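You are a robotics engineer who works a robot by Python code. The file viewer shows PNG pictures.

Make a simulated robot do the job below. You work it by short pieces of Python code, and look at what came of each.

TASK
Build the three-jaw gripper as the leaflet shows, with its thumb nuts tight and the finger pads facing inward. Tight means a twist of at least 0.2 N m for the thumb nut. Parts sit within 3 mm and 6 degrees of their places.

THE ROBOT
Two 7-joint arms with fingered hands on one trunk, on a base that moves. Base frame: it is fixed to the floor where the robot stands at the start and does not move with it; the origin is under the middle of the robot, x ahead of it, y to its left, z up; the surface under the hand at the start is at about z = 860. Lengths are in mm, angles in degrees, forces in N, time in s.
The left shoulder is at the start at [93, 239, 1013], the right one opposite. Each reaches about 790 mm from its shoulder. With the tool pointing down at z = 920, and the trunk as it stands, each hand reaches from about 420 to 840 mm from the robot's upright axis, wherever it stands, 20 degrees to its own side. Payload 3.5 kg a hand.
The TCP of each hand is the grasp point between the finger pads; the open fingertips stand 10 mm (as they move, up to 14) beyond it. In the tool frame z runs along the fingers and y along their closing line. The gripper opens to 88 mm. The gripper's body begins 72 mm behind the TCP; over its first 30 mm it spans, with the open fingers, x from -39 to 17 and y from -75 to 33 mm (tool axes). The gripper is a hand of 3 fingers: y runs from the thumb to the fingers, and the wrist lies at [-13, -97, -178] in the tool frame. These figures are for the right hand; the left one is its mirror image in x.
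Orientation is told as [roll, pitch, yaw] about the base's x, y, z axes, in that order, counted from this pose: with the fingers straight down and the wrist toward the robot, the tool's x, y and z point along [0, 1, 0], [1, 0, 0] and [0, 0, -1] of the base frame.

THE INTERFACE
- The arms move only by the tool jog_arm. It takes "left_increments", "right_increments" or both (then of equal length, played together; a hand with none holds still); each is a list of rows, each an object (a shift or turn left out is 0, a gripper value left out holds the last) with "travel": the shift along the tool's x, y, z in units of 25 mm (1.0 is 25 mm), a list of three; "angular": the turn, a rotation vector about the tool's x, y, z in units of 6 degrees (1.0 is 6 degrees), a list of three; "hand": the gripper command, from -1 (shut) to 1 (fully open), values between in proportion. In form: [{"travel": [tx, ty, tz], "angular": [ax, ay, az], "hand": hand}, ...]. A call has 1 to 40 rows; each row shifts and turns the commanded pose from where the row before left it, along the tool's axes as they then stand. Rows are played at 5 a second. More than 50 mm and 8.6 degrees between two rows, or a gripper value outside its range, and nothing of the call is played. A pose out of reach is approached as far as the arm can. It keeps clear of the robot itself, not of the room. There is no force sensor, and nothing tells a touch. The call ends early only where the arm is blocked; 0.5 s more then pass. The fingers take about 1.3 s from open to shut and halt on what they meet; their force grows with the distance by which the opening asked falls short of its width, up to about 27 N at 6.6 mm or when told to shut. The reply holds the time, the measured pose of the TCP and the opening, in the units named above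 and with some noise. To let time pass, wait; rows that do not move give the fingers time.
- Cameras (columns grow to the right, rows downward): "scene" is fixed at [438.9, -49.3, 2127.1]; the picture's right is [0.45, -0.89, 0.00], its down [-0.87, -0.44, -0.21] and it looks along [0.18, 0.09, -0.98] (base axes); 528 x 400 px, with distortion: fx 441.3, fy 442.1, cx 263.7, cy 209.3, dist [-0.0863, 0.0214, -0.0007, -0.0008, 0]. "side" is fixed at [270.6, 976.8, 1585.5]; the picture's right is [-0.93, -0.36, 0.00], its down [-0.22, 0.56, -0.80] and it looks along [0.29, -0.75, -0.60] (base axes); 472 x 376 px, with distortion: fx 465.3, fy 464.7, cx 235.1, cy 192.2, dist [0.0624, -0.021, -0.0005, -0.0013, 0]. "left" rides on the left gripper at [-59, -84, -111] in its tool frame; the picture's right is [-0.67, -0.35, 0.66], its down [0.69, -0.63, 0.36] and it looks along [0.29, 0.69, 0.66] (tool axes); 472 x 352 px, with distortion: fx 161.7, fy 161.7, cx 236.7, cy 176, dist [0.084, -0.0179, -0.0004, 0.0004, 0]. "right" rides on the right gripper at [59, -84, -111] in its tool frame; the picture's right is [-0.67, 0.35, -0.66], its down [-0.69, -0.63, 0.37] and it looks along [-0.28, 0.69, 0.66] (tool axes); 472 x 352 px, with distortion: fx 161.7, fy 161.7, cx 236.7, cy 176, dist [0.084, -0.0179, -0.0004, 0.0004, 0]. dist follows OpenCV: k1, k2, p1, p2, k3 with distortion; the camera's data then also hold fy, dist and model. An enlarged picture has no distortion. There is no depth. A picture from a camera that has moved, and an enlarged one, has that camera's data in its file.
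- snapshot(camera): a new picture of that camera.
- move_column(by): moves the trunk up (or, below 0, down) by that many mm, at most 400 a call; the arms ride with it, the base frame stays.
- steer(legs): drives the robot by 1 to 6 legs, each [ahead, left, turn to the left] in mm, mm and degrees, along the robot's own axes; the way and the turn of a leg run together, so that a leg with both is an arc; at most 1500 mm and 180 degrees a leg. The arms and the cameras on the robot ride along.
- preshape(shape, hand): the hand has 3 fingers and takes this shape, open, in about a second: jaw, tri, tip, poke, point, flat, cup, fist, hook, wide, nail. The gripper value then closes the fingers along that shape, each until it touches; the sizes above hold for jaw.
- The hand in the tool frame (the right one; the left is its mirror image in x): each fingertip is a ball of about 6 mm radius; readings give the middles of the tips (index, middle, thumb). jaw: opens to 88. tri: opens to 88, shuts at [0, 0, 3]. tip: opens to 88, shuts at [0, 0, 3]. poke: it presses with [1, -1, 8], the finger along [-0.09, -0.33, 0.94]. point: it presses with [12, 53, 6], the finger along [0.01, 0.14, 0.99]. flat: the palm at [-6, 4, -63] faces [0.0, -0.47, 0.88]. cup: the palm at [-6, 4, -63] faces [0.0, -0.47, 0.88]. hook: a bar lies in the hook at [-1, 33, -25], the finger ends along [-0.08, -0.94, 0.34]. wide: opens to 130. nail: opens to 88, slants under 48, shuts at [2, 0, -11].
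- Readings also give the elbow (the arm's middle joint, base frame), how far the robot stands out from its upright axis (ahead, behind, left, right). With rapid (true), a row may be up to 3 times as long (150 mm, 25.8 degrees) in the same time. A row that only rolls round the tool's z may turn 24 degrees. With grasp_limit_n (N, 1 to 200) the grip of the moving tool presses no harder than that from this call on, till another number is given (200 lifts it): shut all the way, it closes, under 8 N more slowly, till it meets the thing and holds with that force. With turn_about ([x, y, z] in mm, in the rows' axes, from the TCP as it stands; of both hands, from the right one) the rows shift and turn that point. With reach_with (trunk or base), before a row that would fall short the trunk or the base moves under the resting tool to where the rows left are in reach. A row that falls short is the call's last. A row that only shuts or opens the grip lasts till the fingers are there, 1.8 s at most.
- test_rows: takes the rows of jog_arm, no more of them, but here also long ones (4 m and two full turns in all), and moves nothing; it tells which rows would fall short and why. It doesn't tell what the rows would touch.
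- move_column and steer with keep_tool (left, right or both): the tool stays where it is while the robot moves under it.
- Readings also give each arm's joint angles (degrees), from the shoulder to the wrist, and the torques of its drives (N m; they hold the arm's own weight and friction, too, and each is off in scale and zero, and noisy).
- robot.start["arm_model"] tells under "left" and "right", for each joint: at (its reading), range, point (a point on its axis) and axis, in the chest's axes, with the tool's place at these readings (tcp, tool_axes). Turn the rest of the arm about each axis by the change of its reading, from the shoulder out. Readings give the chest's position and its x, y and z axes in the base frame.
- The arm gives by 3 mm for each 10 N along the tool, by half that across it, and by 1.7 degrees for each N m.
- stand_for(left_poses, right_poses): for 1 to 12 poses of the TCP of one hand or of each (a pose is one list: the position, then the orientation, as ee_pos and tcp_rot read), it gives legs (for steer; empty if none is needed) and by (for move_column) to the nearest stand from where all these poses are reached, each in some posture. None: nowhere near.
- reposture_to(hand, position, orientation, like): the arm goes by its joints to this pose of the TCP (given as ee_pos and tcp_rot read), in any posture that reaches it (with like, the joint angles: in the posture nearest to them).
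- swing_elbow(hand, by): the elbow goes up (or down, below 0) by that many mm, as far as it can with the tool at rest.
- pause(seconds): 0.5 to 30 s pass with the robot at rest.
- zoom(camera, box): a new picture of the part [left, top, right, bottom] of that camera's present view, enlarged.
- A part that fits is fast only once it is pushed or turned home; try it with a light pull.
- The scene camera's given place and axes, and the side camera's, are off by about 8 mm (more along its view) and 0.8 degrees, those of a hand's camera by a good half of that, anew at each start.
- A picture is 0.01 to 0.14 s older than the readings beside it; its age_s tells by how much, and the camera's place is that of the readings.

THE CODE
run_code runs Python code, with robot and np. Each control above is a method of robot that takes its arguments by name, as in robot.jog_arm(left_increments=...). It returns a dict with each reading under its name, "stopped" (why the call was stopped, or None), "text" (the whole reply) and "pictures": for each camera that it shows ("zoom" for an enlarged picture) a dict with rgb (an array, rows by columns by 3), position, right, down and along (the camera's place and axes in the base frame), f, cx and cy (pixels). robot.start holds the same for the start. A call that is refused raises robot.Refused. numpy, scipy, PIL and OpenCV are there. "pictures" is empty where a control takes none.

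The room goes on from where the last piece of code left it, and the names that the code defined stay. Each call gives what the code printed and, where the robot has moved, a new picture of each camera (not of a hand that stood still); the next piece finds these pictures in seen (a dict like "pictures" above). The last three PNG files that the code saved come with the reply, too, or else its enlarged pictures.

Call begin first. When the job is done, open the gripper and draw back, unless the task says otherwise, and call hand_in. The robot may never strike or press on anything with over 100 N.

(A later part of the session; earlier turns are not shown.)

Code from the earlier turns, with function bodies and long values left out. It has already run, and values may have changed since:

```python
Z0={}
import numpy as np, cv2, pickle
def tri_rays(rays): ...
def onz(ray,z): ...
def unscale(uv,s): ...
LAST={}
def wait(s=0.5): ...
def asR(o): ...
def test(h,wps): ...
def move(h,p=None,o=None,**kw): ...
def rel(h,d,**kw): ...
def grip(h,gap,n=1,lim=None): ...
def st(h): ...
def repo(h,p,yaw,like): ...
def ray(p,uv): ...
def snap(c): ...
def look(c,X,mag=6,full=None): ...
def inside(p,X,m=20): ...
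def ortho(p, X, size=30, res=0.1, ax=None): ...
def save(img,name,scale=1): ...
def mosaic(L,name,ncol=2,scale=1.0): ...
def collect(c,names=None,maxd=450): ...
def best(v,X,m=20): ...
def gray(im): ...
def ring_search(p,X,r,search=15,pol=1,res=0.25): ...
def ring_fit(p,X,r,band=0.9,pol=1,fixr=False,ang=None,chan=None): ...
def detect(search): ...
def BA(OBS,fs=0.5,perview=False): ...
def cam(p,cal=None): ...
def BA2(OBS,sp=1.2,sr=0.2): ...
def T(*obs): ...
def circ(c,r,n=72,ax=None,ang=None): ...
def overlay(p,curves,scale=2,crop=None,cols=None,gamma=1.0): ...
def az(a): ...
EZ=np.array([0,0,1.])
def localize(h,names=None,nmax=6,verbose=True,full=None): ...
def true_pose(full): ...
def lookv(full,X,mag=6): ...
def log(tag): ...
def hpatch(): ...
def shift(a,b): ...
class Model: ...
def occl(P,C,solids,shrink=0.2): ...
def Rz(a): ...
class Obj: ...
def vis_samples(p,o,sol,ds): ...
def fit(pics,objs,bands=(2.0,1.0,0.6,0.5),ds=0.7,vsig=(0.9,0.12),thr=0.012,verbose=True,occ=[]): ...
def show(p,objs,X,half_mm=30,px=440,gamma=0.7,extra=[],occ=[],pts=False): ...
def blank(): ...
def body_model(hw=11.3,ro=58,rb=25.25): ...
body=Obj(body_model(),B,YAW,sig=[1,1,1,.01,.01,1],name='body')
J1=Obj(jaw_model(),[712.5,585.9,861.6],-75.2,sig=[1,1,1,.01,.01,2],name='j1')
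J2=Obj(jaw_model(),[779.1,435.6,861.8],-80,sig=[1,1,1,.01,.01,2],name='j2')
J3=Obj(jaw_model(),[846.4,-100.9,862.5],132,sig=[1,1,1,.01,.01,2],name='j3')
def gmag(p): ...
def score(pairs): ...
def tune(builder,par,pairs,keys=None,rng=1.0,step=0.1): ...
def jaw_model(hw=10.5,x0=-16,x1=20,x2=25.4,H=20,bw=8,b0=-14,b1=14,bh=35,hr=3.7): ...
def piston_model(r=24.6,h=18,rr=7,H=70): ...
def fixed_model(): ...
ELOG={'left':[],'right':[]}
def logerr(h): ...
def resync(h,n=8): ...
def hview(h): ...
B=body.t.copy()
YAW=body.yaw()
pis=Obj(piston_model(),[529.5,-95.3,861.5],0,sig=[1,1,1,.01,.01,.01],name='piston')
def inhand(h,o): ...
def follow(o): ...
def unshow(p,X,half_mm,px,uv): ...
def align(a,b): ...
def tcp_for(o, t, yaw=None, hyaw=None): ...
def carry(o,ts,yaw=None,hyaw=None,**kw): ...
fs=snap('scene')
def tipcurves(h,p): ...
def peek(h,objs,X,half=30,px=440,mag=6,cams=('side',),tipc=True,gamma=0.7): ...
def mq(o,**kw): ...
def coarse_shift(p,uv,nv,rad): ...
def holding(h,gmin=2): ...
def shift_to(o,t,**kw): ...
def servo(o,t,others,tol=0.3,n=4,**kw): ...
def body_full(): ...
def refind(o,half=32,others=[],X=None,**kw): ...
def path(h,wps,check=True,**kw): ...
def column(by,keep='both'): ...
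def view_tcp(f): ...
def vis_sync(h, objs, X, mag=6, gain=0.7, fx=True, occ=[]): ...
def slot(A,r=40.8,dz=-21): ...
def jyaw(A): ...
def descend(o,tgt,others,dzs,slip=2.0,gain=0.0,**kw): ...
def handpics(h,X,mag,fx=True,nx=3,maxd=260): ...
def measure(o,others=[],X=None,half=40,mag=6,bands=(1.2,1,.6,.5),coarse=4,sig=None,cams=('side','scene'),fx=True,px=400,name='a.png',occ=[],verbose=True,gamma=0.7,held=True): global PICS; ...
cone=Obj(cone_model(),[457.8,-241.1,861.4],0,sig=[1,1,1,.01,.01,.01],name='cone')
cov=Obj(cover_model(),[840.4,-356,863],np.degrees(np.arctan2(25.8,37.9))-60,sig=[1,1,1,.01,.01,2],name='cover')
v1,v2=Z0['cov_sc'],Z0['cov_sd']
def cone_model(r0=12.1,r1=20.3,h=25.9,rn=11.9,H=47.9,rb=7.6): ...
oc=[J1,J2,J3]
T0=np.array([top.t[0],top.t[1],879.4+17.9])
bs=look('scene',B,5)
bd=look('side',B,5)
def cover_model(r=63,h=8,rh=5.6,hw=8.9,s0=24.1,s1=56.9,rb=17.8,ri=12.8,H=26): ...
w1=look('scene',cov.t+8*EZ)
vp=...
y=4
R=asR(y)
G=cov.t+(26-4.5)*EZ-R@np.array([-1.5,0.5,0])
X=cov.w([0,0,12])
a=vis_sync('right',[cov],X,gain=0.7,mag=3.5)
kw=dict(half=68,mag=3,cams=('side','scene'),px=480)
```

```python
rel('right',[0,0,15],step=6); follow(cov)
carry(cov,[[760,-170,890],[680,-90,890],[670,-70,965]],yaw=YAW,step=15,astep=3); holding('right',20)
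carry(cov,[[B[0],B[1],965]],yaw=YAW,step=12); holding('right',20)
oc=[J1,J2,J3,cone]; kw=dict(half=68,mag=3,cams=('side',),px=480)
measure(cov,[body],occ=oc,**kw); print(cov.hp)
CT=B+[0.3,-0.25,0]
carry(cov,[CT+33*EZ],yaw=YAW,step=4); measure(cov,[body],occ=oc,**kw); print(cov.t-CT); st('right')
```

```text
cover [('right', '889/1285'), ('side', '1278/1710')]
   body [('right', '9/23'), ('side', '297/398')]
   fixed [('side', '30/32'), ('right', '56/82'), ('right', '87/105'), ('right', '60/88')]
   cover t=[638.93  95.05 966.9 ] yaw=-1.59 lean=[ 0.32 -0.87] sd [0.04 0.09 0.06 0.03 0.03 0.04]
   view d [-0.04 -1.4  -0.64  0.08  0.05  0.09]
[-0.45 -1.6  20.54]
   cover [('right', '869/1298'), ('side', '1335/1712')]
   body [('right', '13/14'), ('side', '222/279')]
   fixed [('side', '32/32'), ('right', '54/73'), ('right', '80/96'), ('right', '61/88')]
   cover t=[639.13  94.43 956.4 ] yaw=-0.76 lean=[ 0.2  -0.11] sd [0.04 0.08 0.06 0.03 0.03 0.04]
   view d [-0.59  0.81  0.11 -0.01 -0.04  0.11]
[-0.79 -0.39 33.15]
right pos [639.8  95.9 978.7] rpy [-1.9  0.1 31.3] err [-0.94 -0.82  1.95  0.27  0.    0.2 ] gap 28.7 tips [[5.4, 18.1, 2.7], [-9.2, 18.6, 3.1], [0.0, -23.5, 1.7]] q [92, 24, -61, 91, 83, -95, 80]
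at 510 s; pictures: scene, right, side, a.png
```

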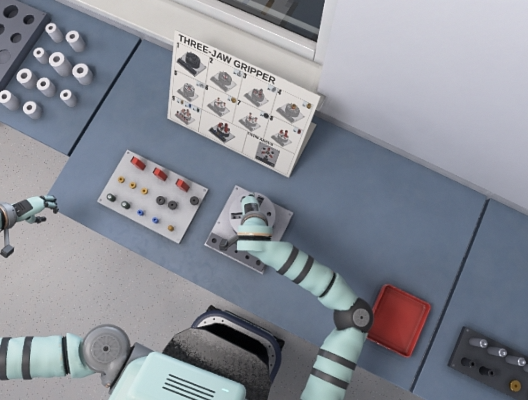

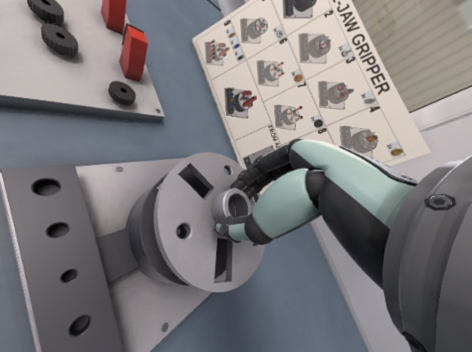

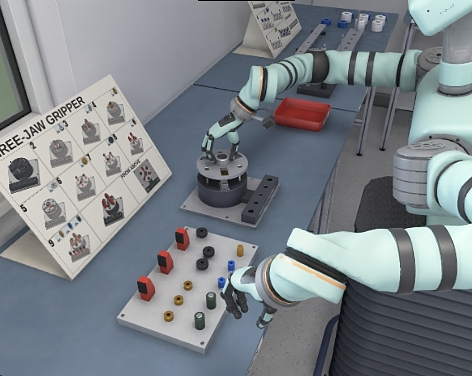

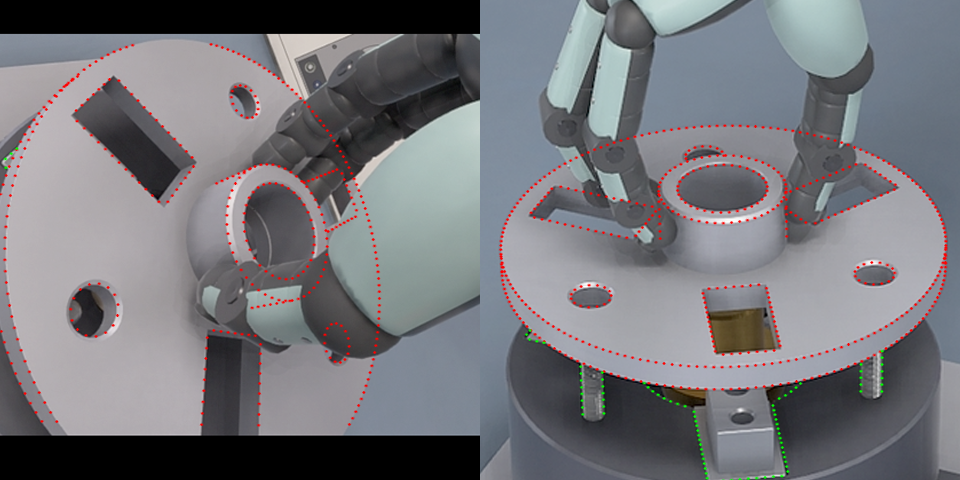

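```python
ok=descend(cov,CT,[body],[2,6,2,4,3.5,4],gain=0.8,slip=2.6,occ=oc,**kw)
if ok: ok=descend(cov,CT,[body],[6,4],gain=0.5,slip=2.6,occ=oc,**kw)
st('right')
```

```text
down: off [-0.33  0.34 31.58] lean [ 0.16 -0.11] yaw -0.8 hp [ 0.05 -2.41 19.95] gap 28.7
  down: off [ 0.37 -0.8  24.88] lean [ 0.18 -0.1 ] yaw -0.8 hp [-0.89 -2.48 20.68] gap 28.7
  down: off [ 0.04 -0.17 23.41] lean [ 0.2  -0.12] yaw -0.8 hp [-0.9  -2.52 20.15] gap 28.7
  down: off [ 0.35  0.24 18.75] lean [ 0.19 -0.13] yaw -0.8 hp [-0.82 -2.08 20.8 ] gap 28.7
  down: off [-0.02 -0.16 15.9 ] lean [ 0.22 -0.18] yaw -0.7 hp [-0.98 -2.27 20.16] gap 28.7
  down: off [-0.15 -0.13 12.24] lean [ 0.23 -0.2 ] yaw -0.8 hp [-0.99 -2.45 19.82] gap 28.7
  down: off [-0.24 -0.5   5.19] lean [ 0.53 -1.36] yaw -0.8 hp [-1.24 -2.81 20.89] gap 28.5
  down: off [ 0.62 -0.44  1.27] lean [ 0.26 -0.7 ] yaw -0.8 hp [-1.79 -2.28 20.82] gap 28.5
right pos [639.5  97.9 946. ] rpy [-1.9  0.1 31.2] err [-1.74  0.11  0.75  0.27  0.    0.1 ] gap 28.5 tips [[5.4, 18.1, 2.7], [-9.2, 18.6, 3.1], [-0.2, -25.1, 3.2]] q [89, 23, -63, 90, 78, -92, 80]
at 522 s; pictures: scene, right, side, a.png
```

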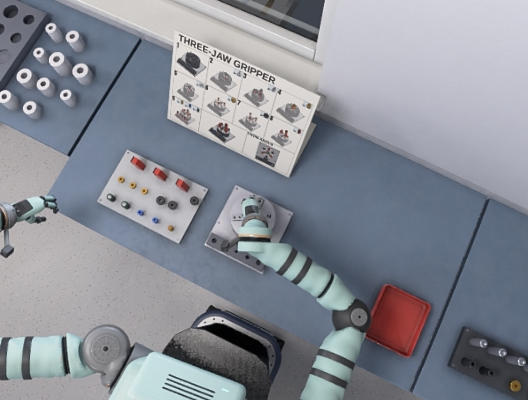

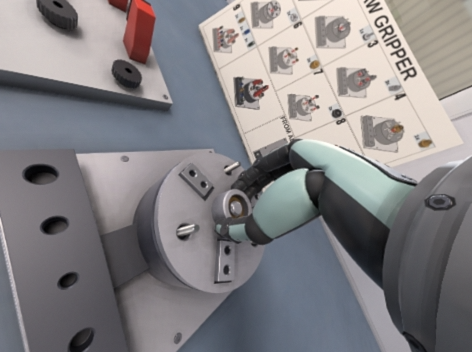

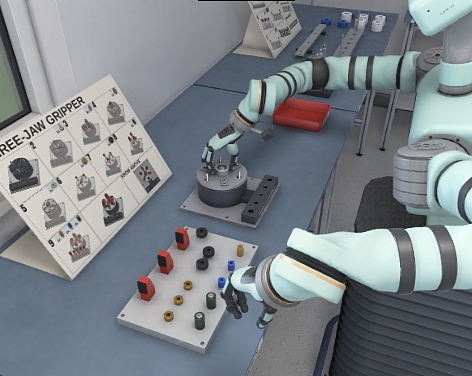

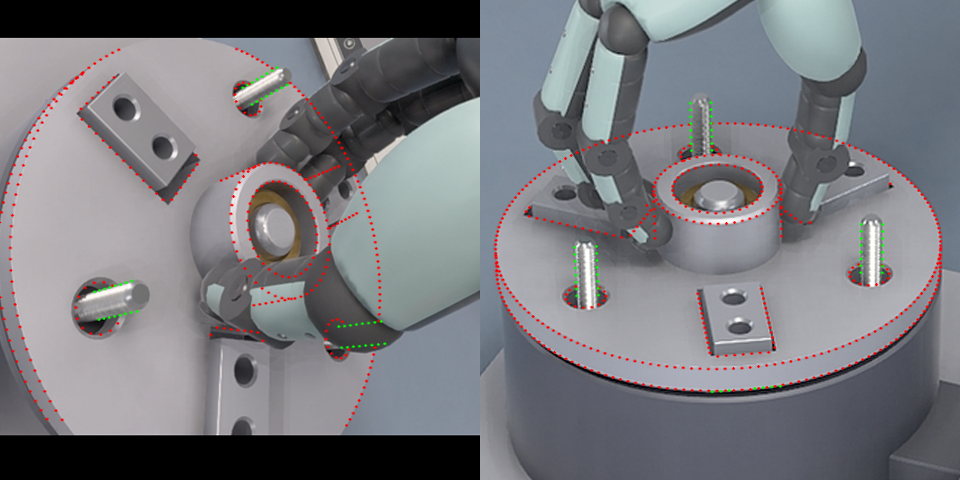

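```python
rel('right',[-0.4,0.3,-1.5]); grip('right',39); wait(0.5); rel('right',[0,0,50],step=8); logerr('right')
move('right',[650,-130,985],60); logerr('right')
bs=look('scene',B,5); bd=look('side',B,5); cov.t=CT.copy(); cov.R=Rz(YAW); cov.sig=[1,1,1,1,1,1]
fit([bs,bd],[cov],occ=[body,J1,J2,J3],bands=(1,.6,.5),coarse=2); print(cov.t-B); cov.sig=None
mosaic([show(p,[cov],B+8*EZ,68,500,occ=[body,J1,J2,J3]) for p in(bs,bd)],'a.png',2)
move('left',[330,600,1100],-20)
TP={}
fs=snap('scene'); fd=snap('side')
for k,X in dict(bush=[580,468,885],nut=[590,320,890],green=[519,470,895],blue=[517,350,890],fin12=[642,450,900],fin3=[640,340,900]).items():
    TP[k]=[look('scene',X,6,fs),look('side',X,6,fd)]
mosaic([TP[k][1] for k in TP],'b.png',3,1.2)
```

```text
cover [('scene', '1232/1639'), ('side', '1285/1494')]
   cover t=[640.62  94.49 923.63] yaw=-0.84 lean=[0.02 0.18] sd [0.02 0.02 0.02 0.03 0.03 0.04]
[ 1.   -0.57  0.38]
Traceback (most recent call last):
  File "code69", line 7, in <module>
    move('left',[330,600,1100],-20)
    ~~~~^^^^^^^^^^^^^^^^^^^^^^^^^^^
RuntimeError: left hand would fall short: row 1, 2 (row 1: joint 2 at its end (1 is at the shoulder); short by 16.0 mm and 0.0 degrees; another posture of the arm reaches the last pose; with reach_with the robot looks for a place from which the rows are in reach)
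at 529 s; pictures: scene, right, side, a.png
```

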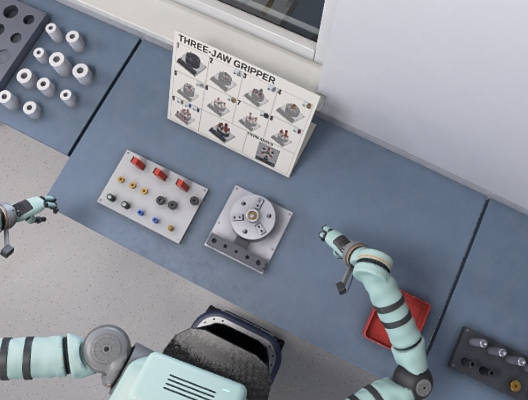

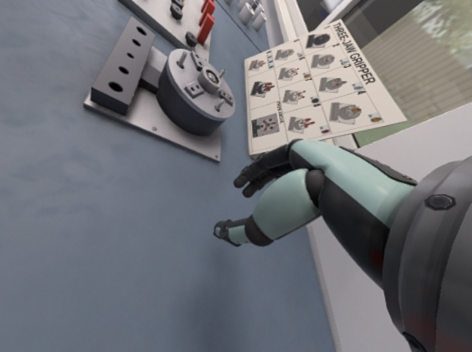

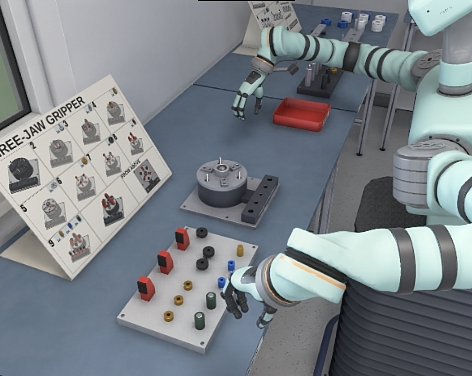

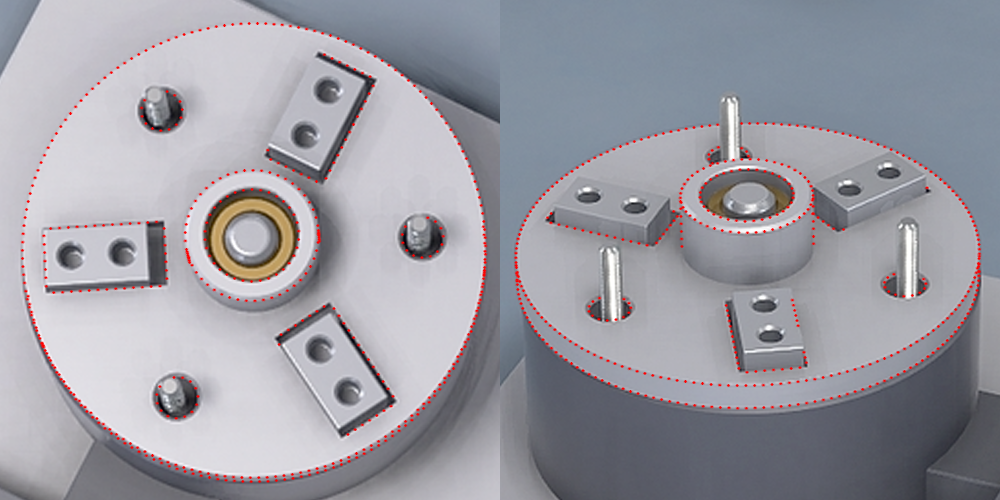

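```python
for cand in [([430,720,1000],20),([480,700,980],10),([450,650,960],0)]:
    t=test('left',[cand]); print(t.split('\n')[0])
    if 'every row' in t: move('left',*cand); break
st('left'); print(LAST['left_elbow'])
TP={}
fs=snap('scene'); fd=snap('side')
for k,X in dict(bush=[580,462,885],nut=[595,325,890],green=[519,470,895],blue=[517,350,890],fin12=[642,450,900],fin3=[640,340,900]).items():
    TP[k]=[look('scene',X,6,fs),look('side',X,6,fd)]
mosaic([TP[k][1] for k in TP],'b.png',3,1.2)
```

```text
every row is in reach
left pos [431.6 721.4 999.7] rpy [ 0.2 -0.1 19.8] err [ 1.6   1.4  -0.3   0.22 -0.03 -0.2 ] gap 22.0 tips [[-5.1, 17.1, 3.6], [9.4, 16.9, 4.3], [0.0, -18.0, 2.7]] q [78, 130, -96, 80, 147, -48, -15]
[125.3, 508.5, 1241.6]
at 531 s; pictures: scene, left, side, b.png
```

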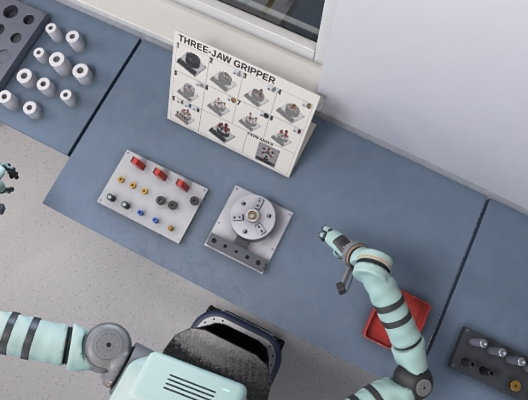

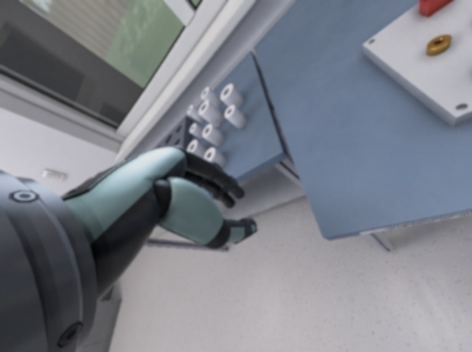

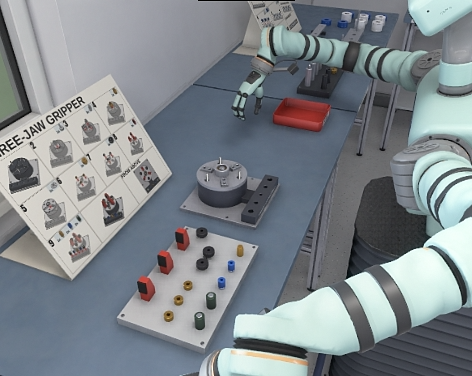

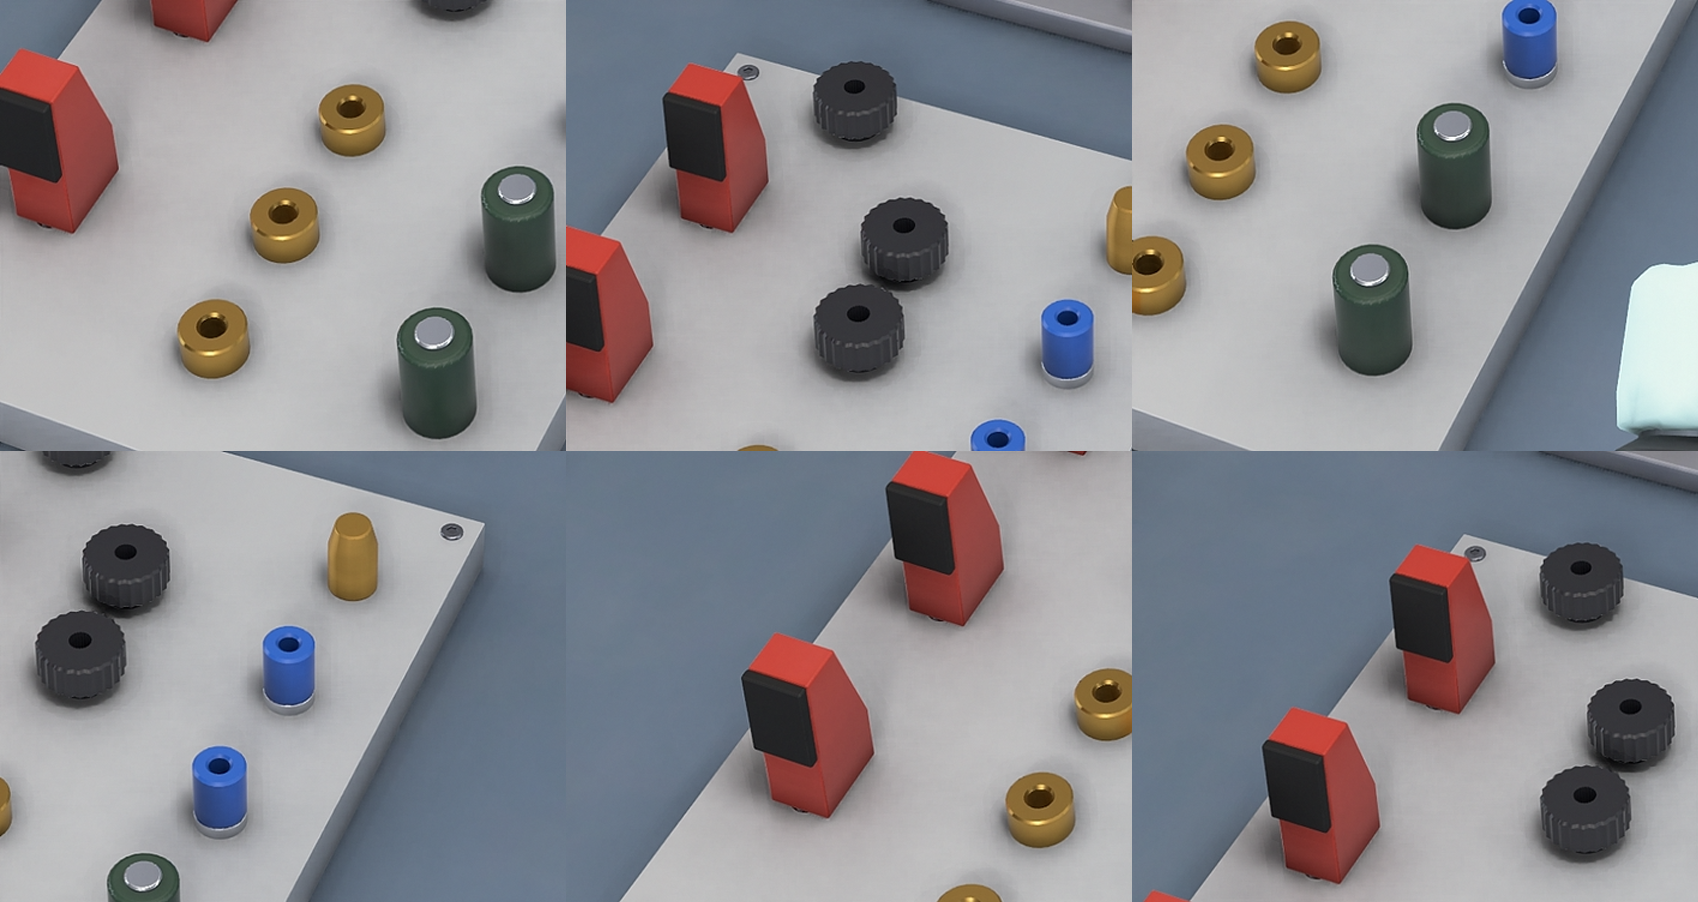

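```python
lib=r'''
def bush_model(r=9,H=10,rh=4.0):
    m=Model(); m.cyl(r,0.5,H-0.5).ring(r,0.4).ring(r,H-0.6).ring(rh,H-0.1); return m
def nut_model(r=13,H=16,h0=5,rh=3.2,rc=9):
    m=Model(); m.cyl(r,h0,H-0.1).cyl(rc,0,h0).ring(r-0.4,H).ring(r,h0+0.3).ring(rc,0.2).ring(rh,H); return m
def green_model(r=10,H=28,rc=5,hc=30):
    m=Model(); m.cyl(r,0.5,H-0.7).ring(r,0.4).ring(r,H-1).ring(rc,hc-0.4); return m
def blue_model(r=7.5,H=21,rh=3,hb=3.5):
    m=Model(); m.cyl(r,0.3,H-0.5).ring(r,0.3).ring(r,hb).ring(r,H-0.7).ring(rh,H-0.2); return m
def brass_model(r=7.5,H=24,h1=16,r1=5.3):
    m=Model(); m.cyl(r,0,h1).cyl(r,h1,H,r1).ring(r,0.2).ring(r1,H); return m
def fin_model(hw=8,xa=-14,xb=14,H=50,hk=20,xt=0,pz0=24,pz1=49,pt=3,pw=8):
    # +x toward the pad
    m=Model(); q=[(xa,0),(xb,0),(xb,H),(xt,H),(xa,hk)]
    m.prism([(x,-hw,z) for x,z in q],[(x,hw,z) for x,z in q]); m.box(xb,xb+pt,-pw,pw,pz0,pz1); return m
'''
open('lib19.py','w').write(lib); exec(lib)
ts=Z0['tray_sc']; td=Z0['tray_sd']; ZT=879.4
def at(uv,z): X=onz(ray(ts,unscale(uv,2.5)),z); return np.array([X[0],X[1],ZT])
S3=[1,1,.3,.01,.01,.01]
bush=[Obj(bush_model(),at(uv,889.4),0,S3,'bush%d'%i) for i,uv in enumerate([(339,320),(458,378),(576,436)])]
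nuts=[Obj(nut_model(),at(uv,895.3),0,S3,'nut%d'%i) for i,uv in enumerate([(739,530),(859,577),(1079,533)])]
green=[Obj(green_model(),at(uv,909.5),0,S3,'green%d'%i) for i,uv in enumerate([(222,494),(372,569)])]
blue=[Obj(blue_model(),at(uv,900.6),0,S3,'blue%d'%i) for i,uv in enumerate([(532,651),(684,727)])]
brass=[Obj(brass_model(),at((835,802),903.6),0,S3,'brass')]
for nm,u,v in [('top pad-side near',(447,148),(285,442)),('top pad far',(476,96),(222,428)),('top back near',(486,168),(310,408)),('knee near',(553,218),(343,470)),('bottom back near',(568,236),(348,512))]:
    print(nm,*tri_rays([ray(ts,unscale(u,2.5)),ray(td,unscale(v,2.5))]))
print(onz(ray(td,unscale((303,575),2.5)),ZT),onz(ray(td,unscale((245,560),2.5)),ZT),onz(ray(td,unscale((348,512),2.5)),ZT))
allp=[p for k in TP for p in TP[k]]
def pics_of(o): return [p for p in allp if inside(p,o.w([0,0,10]),60)]
PAR={}
for grp,bld,par in [(bush,bush_model,dict(r=9,H=10,rh=4.0)),(nuts,nut_model,dict(r=13,H=16,h0=5,rh=3.2,rc=9)),(green,green_model,dict(r=10,H=28,rc=5,hc=30)),(blue,blue_model,dict(r=7.5,H=21,rh=3,hb=3.5)),(brass,brass_model,dict(r=7.5,H=24,h1=16,r1=5.3))]:
    for it in range(2):
        for o in grp: fit(pics_of(o),[o],bands=(1,.6,.5),verbose=False)
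        par=tune(bld,par,[(p,o) for o in grp for p in pics_of(o)],rng=0.9,step=0.1)
    print(par,grp); PAR[bld.__name__]=par
L=[]
for o in [bush[0],nuts[0],green[0],blue[0],brass[0]]:
    P=pics_of(o); L+=[show([p for p in P if p['cam']==c][0],[o],o.w([0,0,12]),22,300) for c in('scene','side')]
mosaic(L[0::2]+L[1::2],'a.png',5)
```

```text
top pad-side near [633.61 479.48 930.67] [0.63, 0.63]
top pad far [651.3  480.19 929.52] [0.41, 0.41]
top back near [633.45 466.71 930.26] [0.42, 0.42]
knee near [633.91 455.96 895.79] [0.5, 0.5]
bottom back near [633.85 455.99 879.34] [0.12, 0.12]
[634.21 479.18 879.4 ] [650.9  480.24 879.4 ] [633.69 456.02 879.4 ]
{'r': 8.9, 'H': 10.2, 'rh': 4.0} [bush0 t=[580.6  500.61 878.91] yaw=0.00 lean=[-0.  0.], bush1 t=[580.29 460.52 878.95] yaw=0.00 lean=[0. 0.], bush2 t=[579.66 420.58 879.02] yaw=0.00 lean=[0. 0.]]
{'r': 12.9, 'H': 15.8, 'h0': 6.0, 'rh': 3.2, 'rc': 7.2} [nut0 t=[575.18 361.67 878.93] yaw=-0.00 lean=[-0. -0.], nut1 t=[577.58 323.76 878.83] yaw=0.00 lean=[-0. -0.], nut2 t=[616.94 272.43 878.87] yaw=0.00 lean=[-0.  0.]]
{'r': 9.5, 'H': 28.3, 'rc': 4.9, 'hc': 30.0} [green0 t=[519.1  496.43 879.32] yaw=-0.00 lean=[-0. -0.], green1 t=[518.28 446.53 879.43] yaw=0.00 lean=[-0. -0.]]
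{'r': 7.4, 'H': 20.8, 'rh': 3.0, 'hb': 3.6} [blue0 t=[517.51 396.59 879.93] yaw=0.00 lean=[-0.  0.], blue1 t=[516.71 346.62 879.95] yaw=0.00 lean=[-0.  0.]]
{'r': 7.4, 'H': 24.3, 'h1': 15.7, 'r1': 5.3} [brass t=[515.91 296.81 879.21] yaw=0.00 lean=[ 0. -0.]]
at 531 s; pictures: a.png
```

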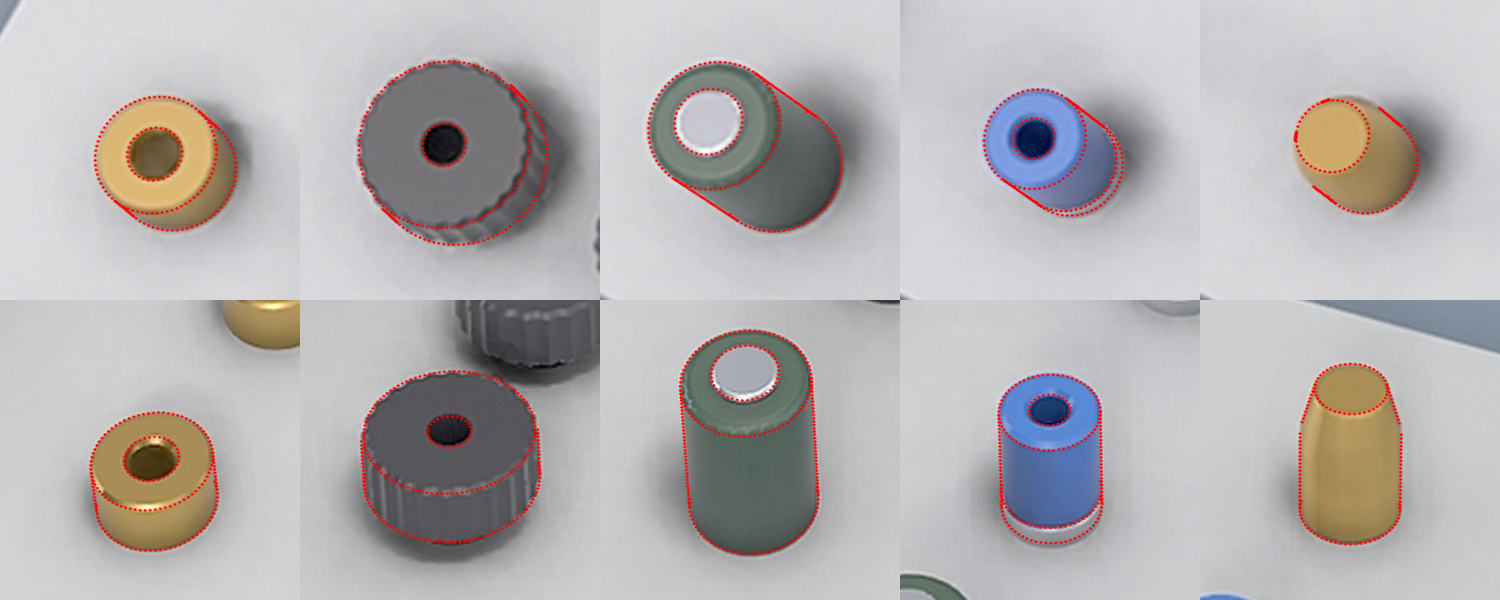

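```python
move('left',[520,520,1080],0)
column(90)
repo('left',[560,440,1050],0,[55,60,-55,105,75,-75,70]); ELOG['left']=[]
fp=dict(hw=8.7,xa=-11.8,xb=11.8,H=51,hk=16.4,xt=-1,pz0=24,pz1=49,pt=3,pw=8.5)
fins=[Obj(fin_model(**fp),[642.3-1.2*i,467.8-78*i,ZT],89.1,[1,2,.3,.01,.01,1],'fin%d'%i) for i in range(3)]
for it in range(2):
    for o in fins: fit([p for p in allp+[ts,td] if inside(p,o.w([0,0,25]),60)],[o],bands=(1.2,.8,.5),coarse=3,verbose=False)
    fp=tune(fin_model,fp,[(p,o) for o in fins for p in allp if inside(p,o.w([0,0,25]),70)],rng=1.5 if it==0 else 0.6,step=0.15)
print(fp,fins)
L=[]
for o in fins:
    P=[p for p in allp if inside(p,o.w([0,0,25]),70)]; L+=[show([p for p in P if p['cam']==c][0],[o],o.w([0,0,25]),33,300) for c in('scene','side')]
mosaic(L[0::2]+L[1::2],'b.png',3)
grip('left',30)
o=bush[2]; o.zc=5; y=0; R=asR(y); G=o.t+10.6*EZ-R@np.array([1.5,0.3,0])
path('left',[(G+90*EZ,y),(G+14*EZ,y)]); logerr('left')
X=o.w([0,0,6]); a=vis_sync('left',bush,X,gain=0.8,mag=4)
move('left',G+1*EZ,y,step=5); logerr('left')
mosaic([show(a,bush,X,35,400)]+peek('left',[o],X,30,400),'a.png',3); st('left')
```

```text
chest [107.7, 1.8, 1210.2] err [ 1.4 -0.3 -0.8  0.2 -0.  -0.1] [ 0.1   0.4  -2.2   0.05  0.09  0.1 ]
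ik [ 38. 106. -43. 113.  96. -49.  45.] 0.03332875513762266
left pos [ 560.6  440.1 1049.1] rpy [ 0.1  0.1 -0. ] err [ 0.6  0.1 -0.9  0.1  0.1 -0. ] gap 22.0 tips [[-5.1, 17.1, 3.6], [9.4, 16.9, 4.3], [0.0, -18.0, 2.7]] q [39, 107, -43, 113, 96, -49, 45]
{'hw': 8.7, 'xa': -12.1, 'xb': 12.85, 'H': 50.85, 'hk': 15.65, 'xt': -0.85, 'pz0': 23.55, 'pz1': 50.8, 'pt': 3.45, 'pw': 8.65} [fin0 t=[642.35 467.62 879.62] yaw=88.85 lean=[ 0.01 -0.  ], fin1 t=[641.17 392.77 879.7 ] yaw=88.84 lean=[ 0.01 -0.  ], fin2 t=[640.02 317.85 879.71] yaw=88.84 lean=[0.01 0.  ]]
   bush0 [('left', '46/73')]
   bush1 [('left', '38/183')]
   bush2 [('left', '146/183')]
   fixed [('left', '31/32')]
   view d [-0.11 -0.67  0.6  -0.   -0.03 -0.1 ]
   true-cmd [ 0.16 -0.7   0.43] reading-cmd [ 0.34 -0.58  1.08  0.1   0.1   0.2 ]
left pos [579.  418.6 890.4] rpy [0.1 0.1 0.2] err [-0.36 -0.48 -0.22  0.1   0.1   0.2 ] gap 30.3 tips [[-4.7, 21.3, 2.3], [9.9, 21.0, 3.4], [-0.2, -20.7, 2.0]] q [30, 85, -48, 105, 64, -44, 57]
at 544 s; pictures: scene, left, side, b.png, a.png
```

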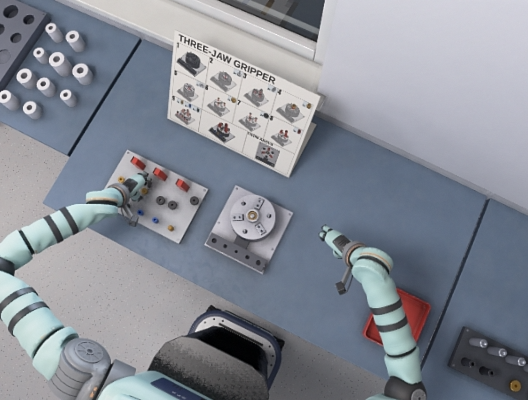

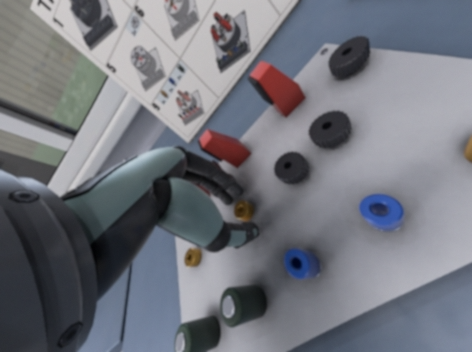

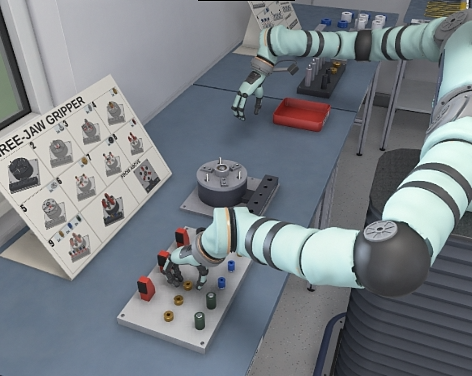

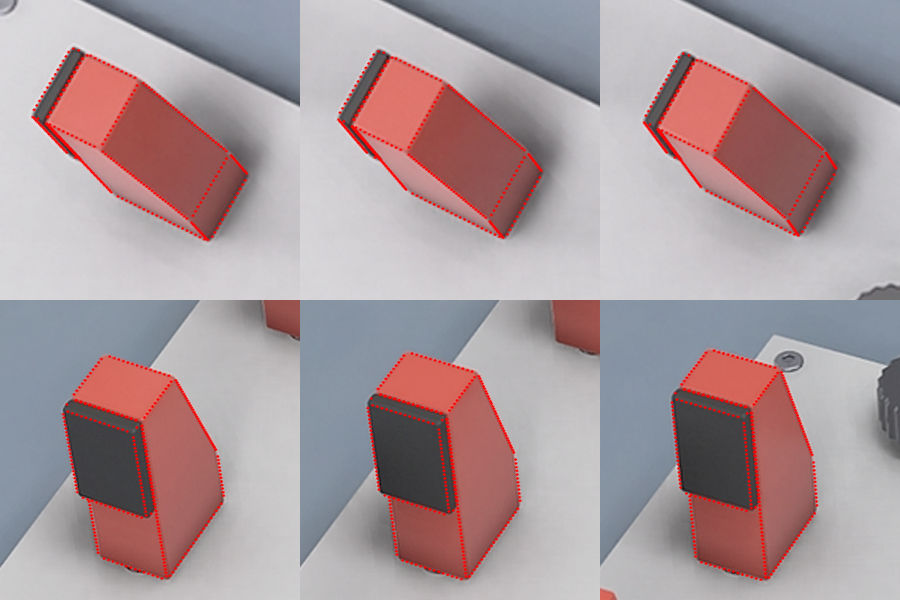

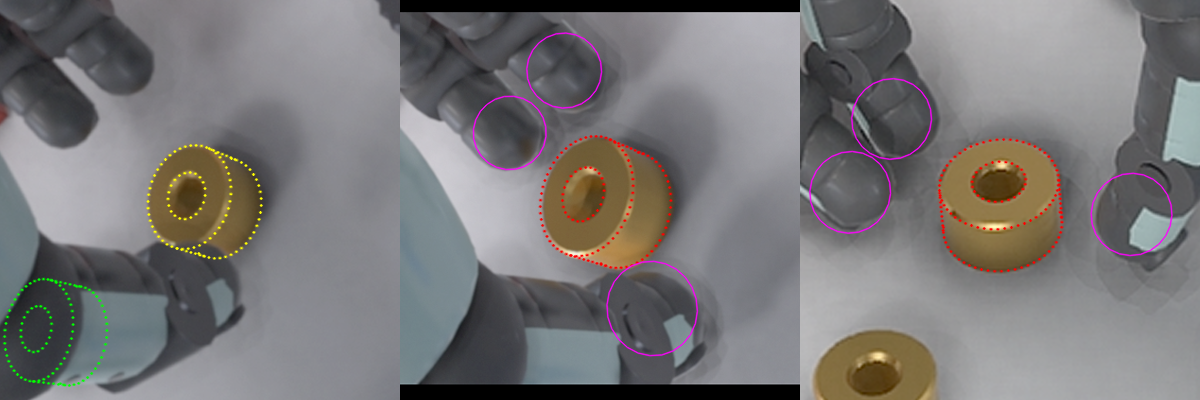

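```python
move('left',G-1.0*EZ,y)
grip('left',0,lim=5); wait(0.7); st('left'); inhand('left',o)
rel('left',[0,0,12],step=3); follow(o); o.sig=[2,2,2,4,4,.01]
kw=dict(half=22,mag=6,cams=('side',))
measure(o,fx=False,**kw); print(o.hp); wait(2); mq(o,fx=False,**kw)
```

```text
left pos [578.9 418.6 888.5] rpy [0.1 0.1 0.2] err [-0.46 -0.48 -0.12  0.1   0.1   0.2 ] gap 13.7 tips [[-4.9, 11.4, 3.6], [9.4, 12.2, 3.4], [1.3, -13.1, 1.4]] q [30, 85, -48, 105, 63, -44, 57]
   bush2 [('left', '129/183'), ('side', '155/184')]
   bush2 t=[579.69 422.16 889.96] yaw=0.00 lean=[ 0.11 -1.43] sd [0.31 0.51 0.63 0.48 0.55 0.01]
   view d [ 0.39  0.3  -0.08 -0.01 -0.01 -0.  ]
[ 3.08  0.33 10.66]
t 550.8 hp [ 3.37  0.35 10.73] lean [-0.24 -2.01] z 889.9 gap 12.4 [[-4.9, 11.4, 3.6], [10.0, 11.5, 3.5], [0.6, -12.8, 1.9]]
at 551 s; pictures: scene, left, side, a.png
```

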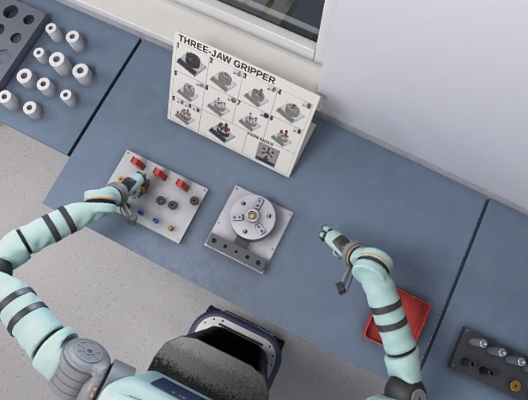

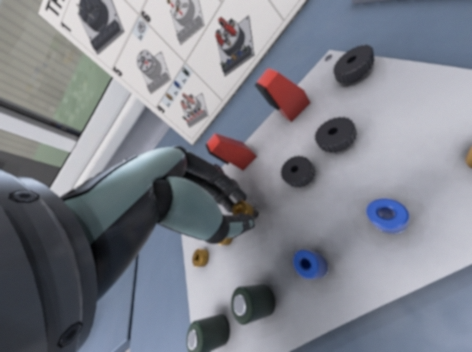

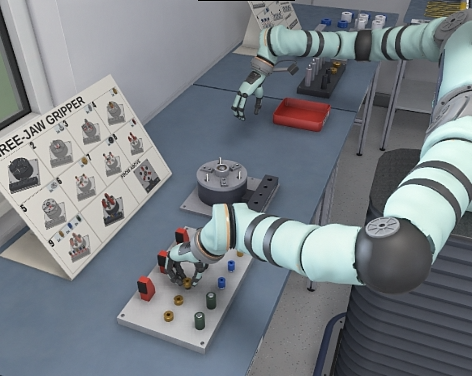

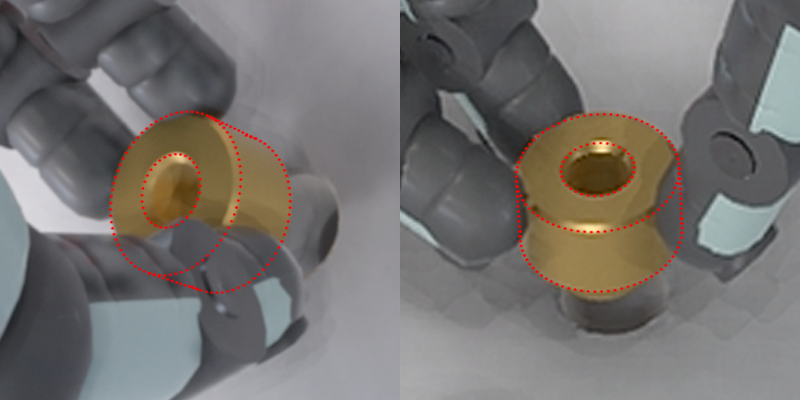

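```python
def stud(A,z): return np.array([B[0],B[1],z])+46*az(A+YAW)
rel('left',[0,0,90],step=15); follow(o); holding('left',8)
carry(o,[[620,250,985],stud(300,985)],hyaw=10,step=22); holding('left',8)
move('right',[690,-80,935],70)
kw=dict(half=22,mag=5,cams=('right','side'))
measure(o,[],X=o.w([0,0,2]),occ=[body,cov],**kw); print(o.hp); st('left'); print(LAST['left_elbow'])
```

```text
bush2 [('left', '133/183'), ('right', '144/183'), ('side', '119/185')]
   fixed [('left', '32/32'), ('right', '28/32'), ('right', '172/200')]
   bush2 t=[662.25  54.26 986.7 ] yaw=10.01 lean=[-1.09  0.15] sd [0.1  0.19 0.12 0.34 0.39 0.01]
   view d [ 0.78  1.28  0.54  0.02 -0.02 -0.01]
   view d [-0.61 -1.04 -1.    0.02  0.02  0.1 ]
[2.65 0.44 9.06]
left pos [662.   51.4 996.5] rpy [-2.1  0.2  9.8] err [-0.26 -0.49  0.66 -0.09 -0.05 -0.2 ] gap 12.4 tips [[-4.9, 11.4, 3.6], [10.0, 11.5, 3.5], [-0.6, -12.6, 2.1]] q [73, 34, -61, 95, 74, -108, 115]
[445.5, 318.0, 1149.5]
at 561 s; pictures: scene, right, left, side, a.png
```

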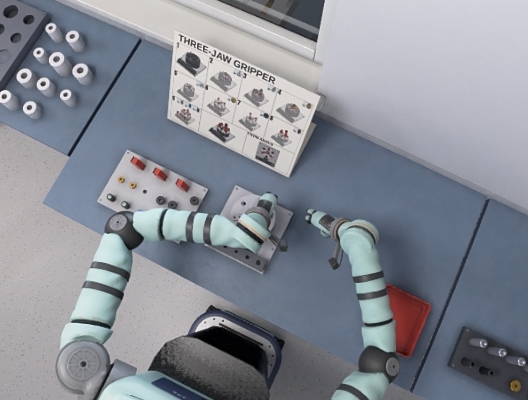

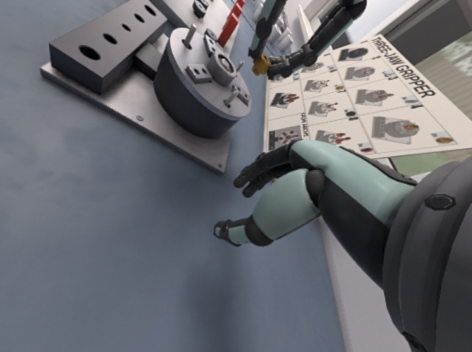

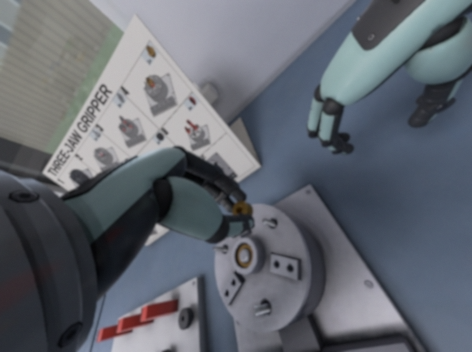

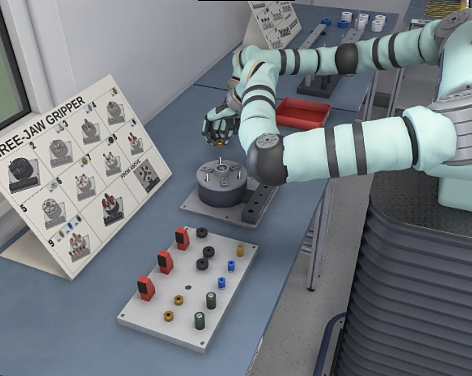

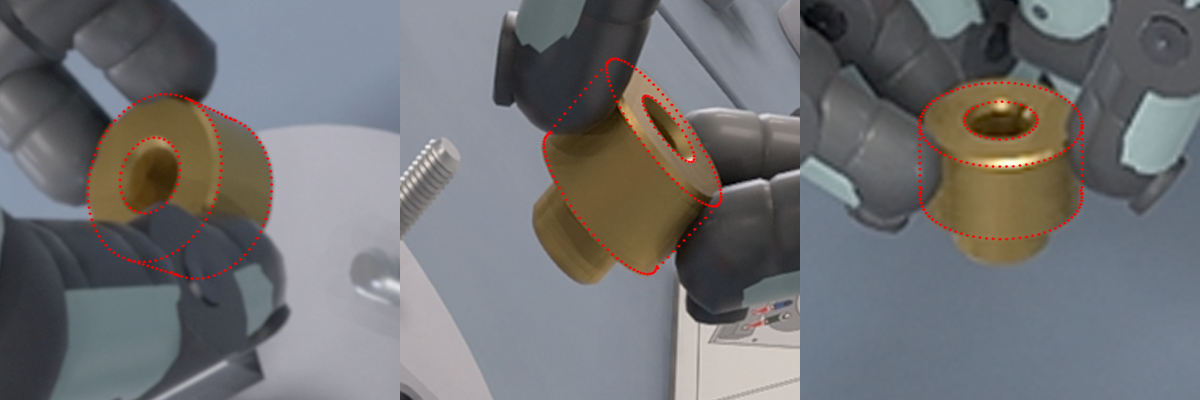

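```python
def bush_model(r=8.9,H=10.2,rh=4.0,rs=5.3,ls=6.5):
    m=Model(); m.cyl(r,0.3,H-0.5).ring(r,0.3).ring(r,H-0.6).ring(rh,H-0.1).cyl(rs,-ls+1,0.3).ring(rs-0.9,-ls); return m
o.m=bush_model(); par=dict(r=8.9,H=10.2,rh=4.0,rs=5.3,ls=6.5)
for it in range(2): par=tune(bush_model,par,[(p,o) for p in PICS[1:]],keys=['ls','rs'],rng=1.0,step=0.1)
print(par)
for b_ in bush: b_.m=bush_model(**par); b_.zc=2
move('right',[680,-110,950],68)
def studs_model():
    m=Model()
    for a in(60,180,300): m.cyl(3,8,28.5,c=(46*az(a))[:2])
    return m
studs=Obj(studs_model(),B,YAW,name='studs'); oc=[J1,J2,J3,body]
LS=par['ls']; A=300
carry(o,[stud(A,953.3+LS+5)],step=6); kw=dict(half=22,mag=5,cams=('right','side'))
cov.sig=[.5,.5,.1,.05,.05,.5]
measure(o,[studs,cov],occ=oc,**kw); print(o.t-stud(A,953.3+LS+5))
carry(o,[stud(A,953.3+LS+2)],step=3); measure(o,[studs,cov],occ=oc,verbose=False,**kw)
servo(o,stud(A,953.3+LS+1.5),[studs,cov],tol=0.35,n=4,occ=oc,**kw)
```

```text
{'r': 8.9, 'H': 10.2, 'rh': 4.0, 'rs': 5.3, 'ls': 5.9}
   bush2 [('left', '135/191'), ('right', '171/210'), ('side', '142/204'), ('left', '67/82')]
   studs [('left', '64/85'), ('right', '53/106'), ('side', '73/174'), ('left', '42/58')]
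   cover [('left', '276/513'), ('right', '572/811'), ('side', '906/1061'), ('left', '161/216'), ('right', '108/178')]
   fixed [('side', '14/32'), ('left', '32/32'), ('left', '32/32'), ('right', '20/32'), ('right', '194/224')]
   bush2 t=[661.35  55.19 965.17] yaw=10.00 lean=[0.22 0.54] sd [0.05 0.07 0.05 0.29 0.32 0.01]
   cover t=[640.68  94.27 923.46] yaw=-0.67 lean=[-0.02  0.16] sd [0.02 0.04 0.03 0.03 0.03 0.06]
   view d [ 0.78 -0.96  0.34 -0.07  0.12 -0.03]
   view d [ 0.61 -0.86 -0.13 -0.08 -0.01  0.07]
[-0.69  0.29  0.97]
  servo off [ 0.12  0.39 -0.04] lean [-0.72  2.64] yaw 10.0 gap 12.9
  servo off [-0.12  0.53 -0.16] lean [1.02 0.5 ] yaw 10.0 gap 11.9
  servo off [-0.03 -0.29  0.  ] lean [ 1.02 -0.57] yaw 10.0 gap 11.2
at 568 s; pictures: scene, right, left, side, a.png
```

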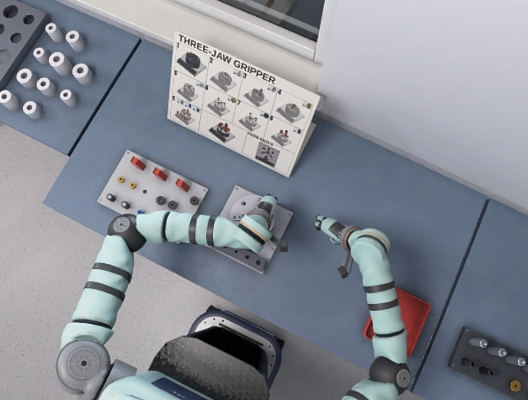

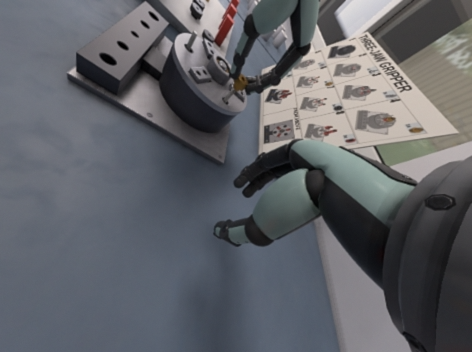

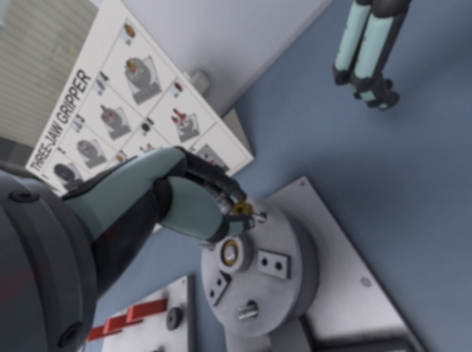

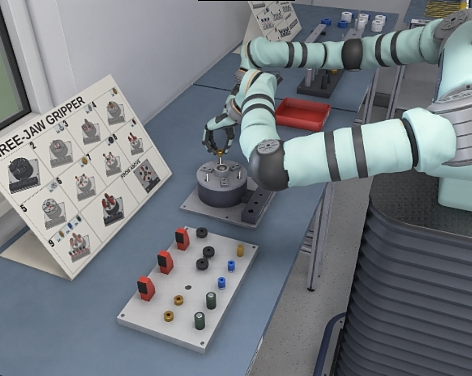

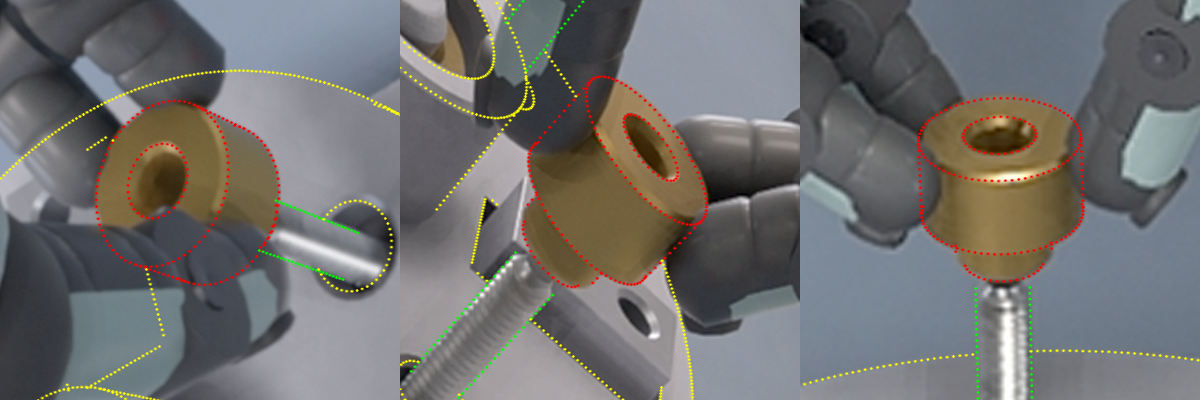

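```python
ZC=931.3
ok=descend(o,stud(A,ZC),[studs,cov],[3,3,8,7],gain=0.5,slip=2.5,occ=oc,**kw)
if ok: descend(o,stud(A,ZC),[studs,cov],[3,2.5,2],gain=0.3,slip=2.5,occ=oc,**kw)
print(cov.t-B,cov.yaw())
```

```text
down: off [-0.17 -0.3  26.11] lean [2.17 0.09] yaw 10.0 hp [2.18 0.45 9.68] gap 12.5
  down: off [-0.34 -0.34 23.2 ] lean [ 2.   -0.01] yaw 10.0 hp [2.03 0.16 9.6 ] gap 12.5
  down: off [-0.11  0.3  14.73] lean [2.13 0.12] yaw 10.0 hp [ 2.5   0.31 10.05] gap 12.5
  down: off [-0.25  0.12  8.04] lean [2.52 0.73] yaw 10.0 hp [2.5  0.11 9.75] gap 12.5
  down: off [ 0.03 -0.61  4.87] lean [2.31 0.86] yaw 10.0 hp [1.78 0.19 9.93] gap 12.5
  down: off [-0.02 -0.63  1.64] lean [0.21 5.9 ] yaw 9.8 hp [ 1.6   0.13 10.67] gap 11.5
  down: off [ 0.05 -0.58  0.37] lean [-0.04  4.57] yaw 9.9 hp [1.44 0.16 9.94] gap 9.4
[ 0.46 -0.52  0.05] -1.1783338590918218
at 579 s; pictures: scene, left, side, a.png
```

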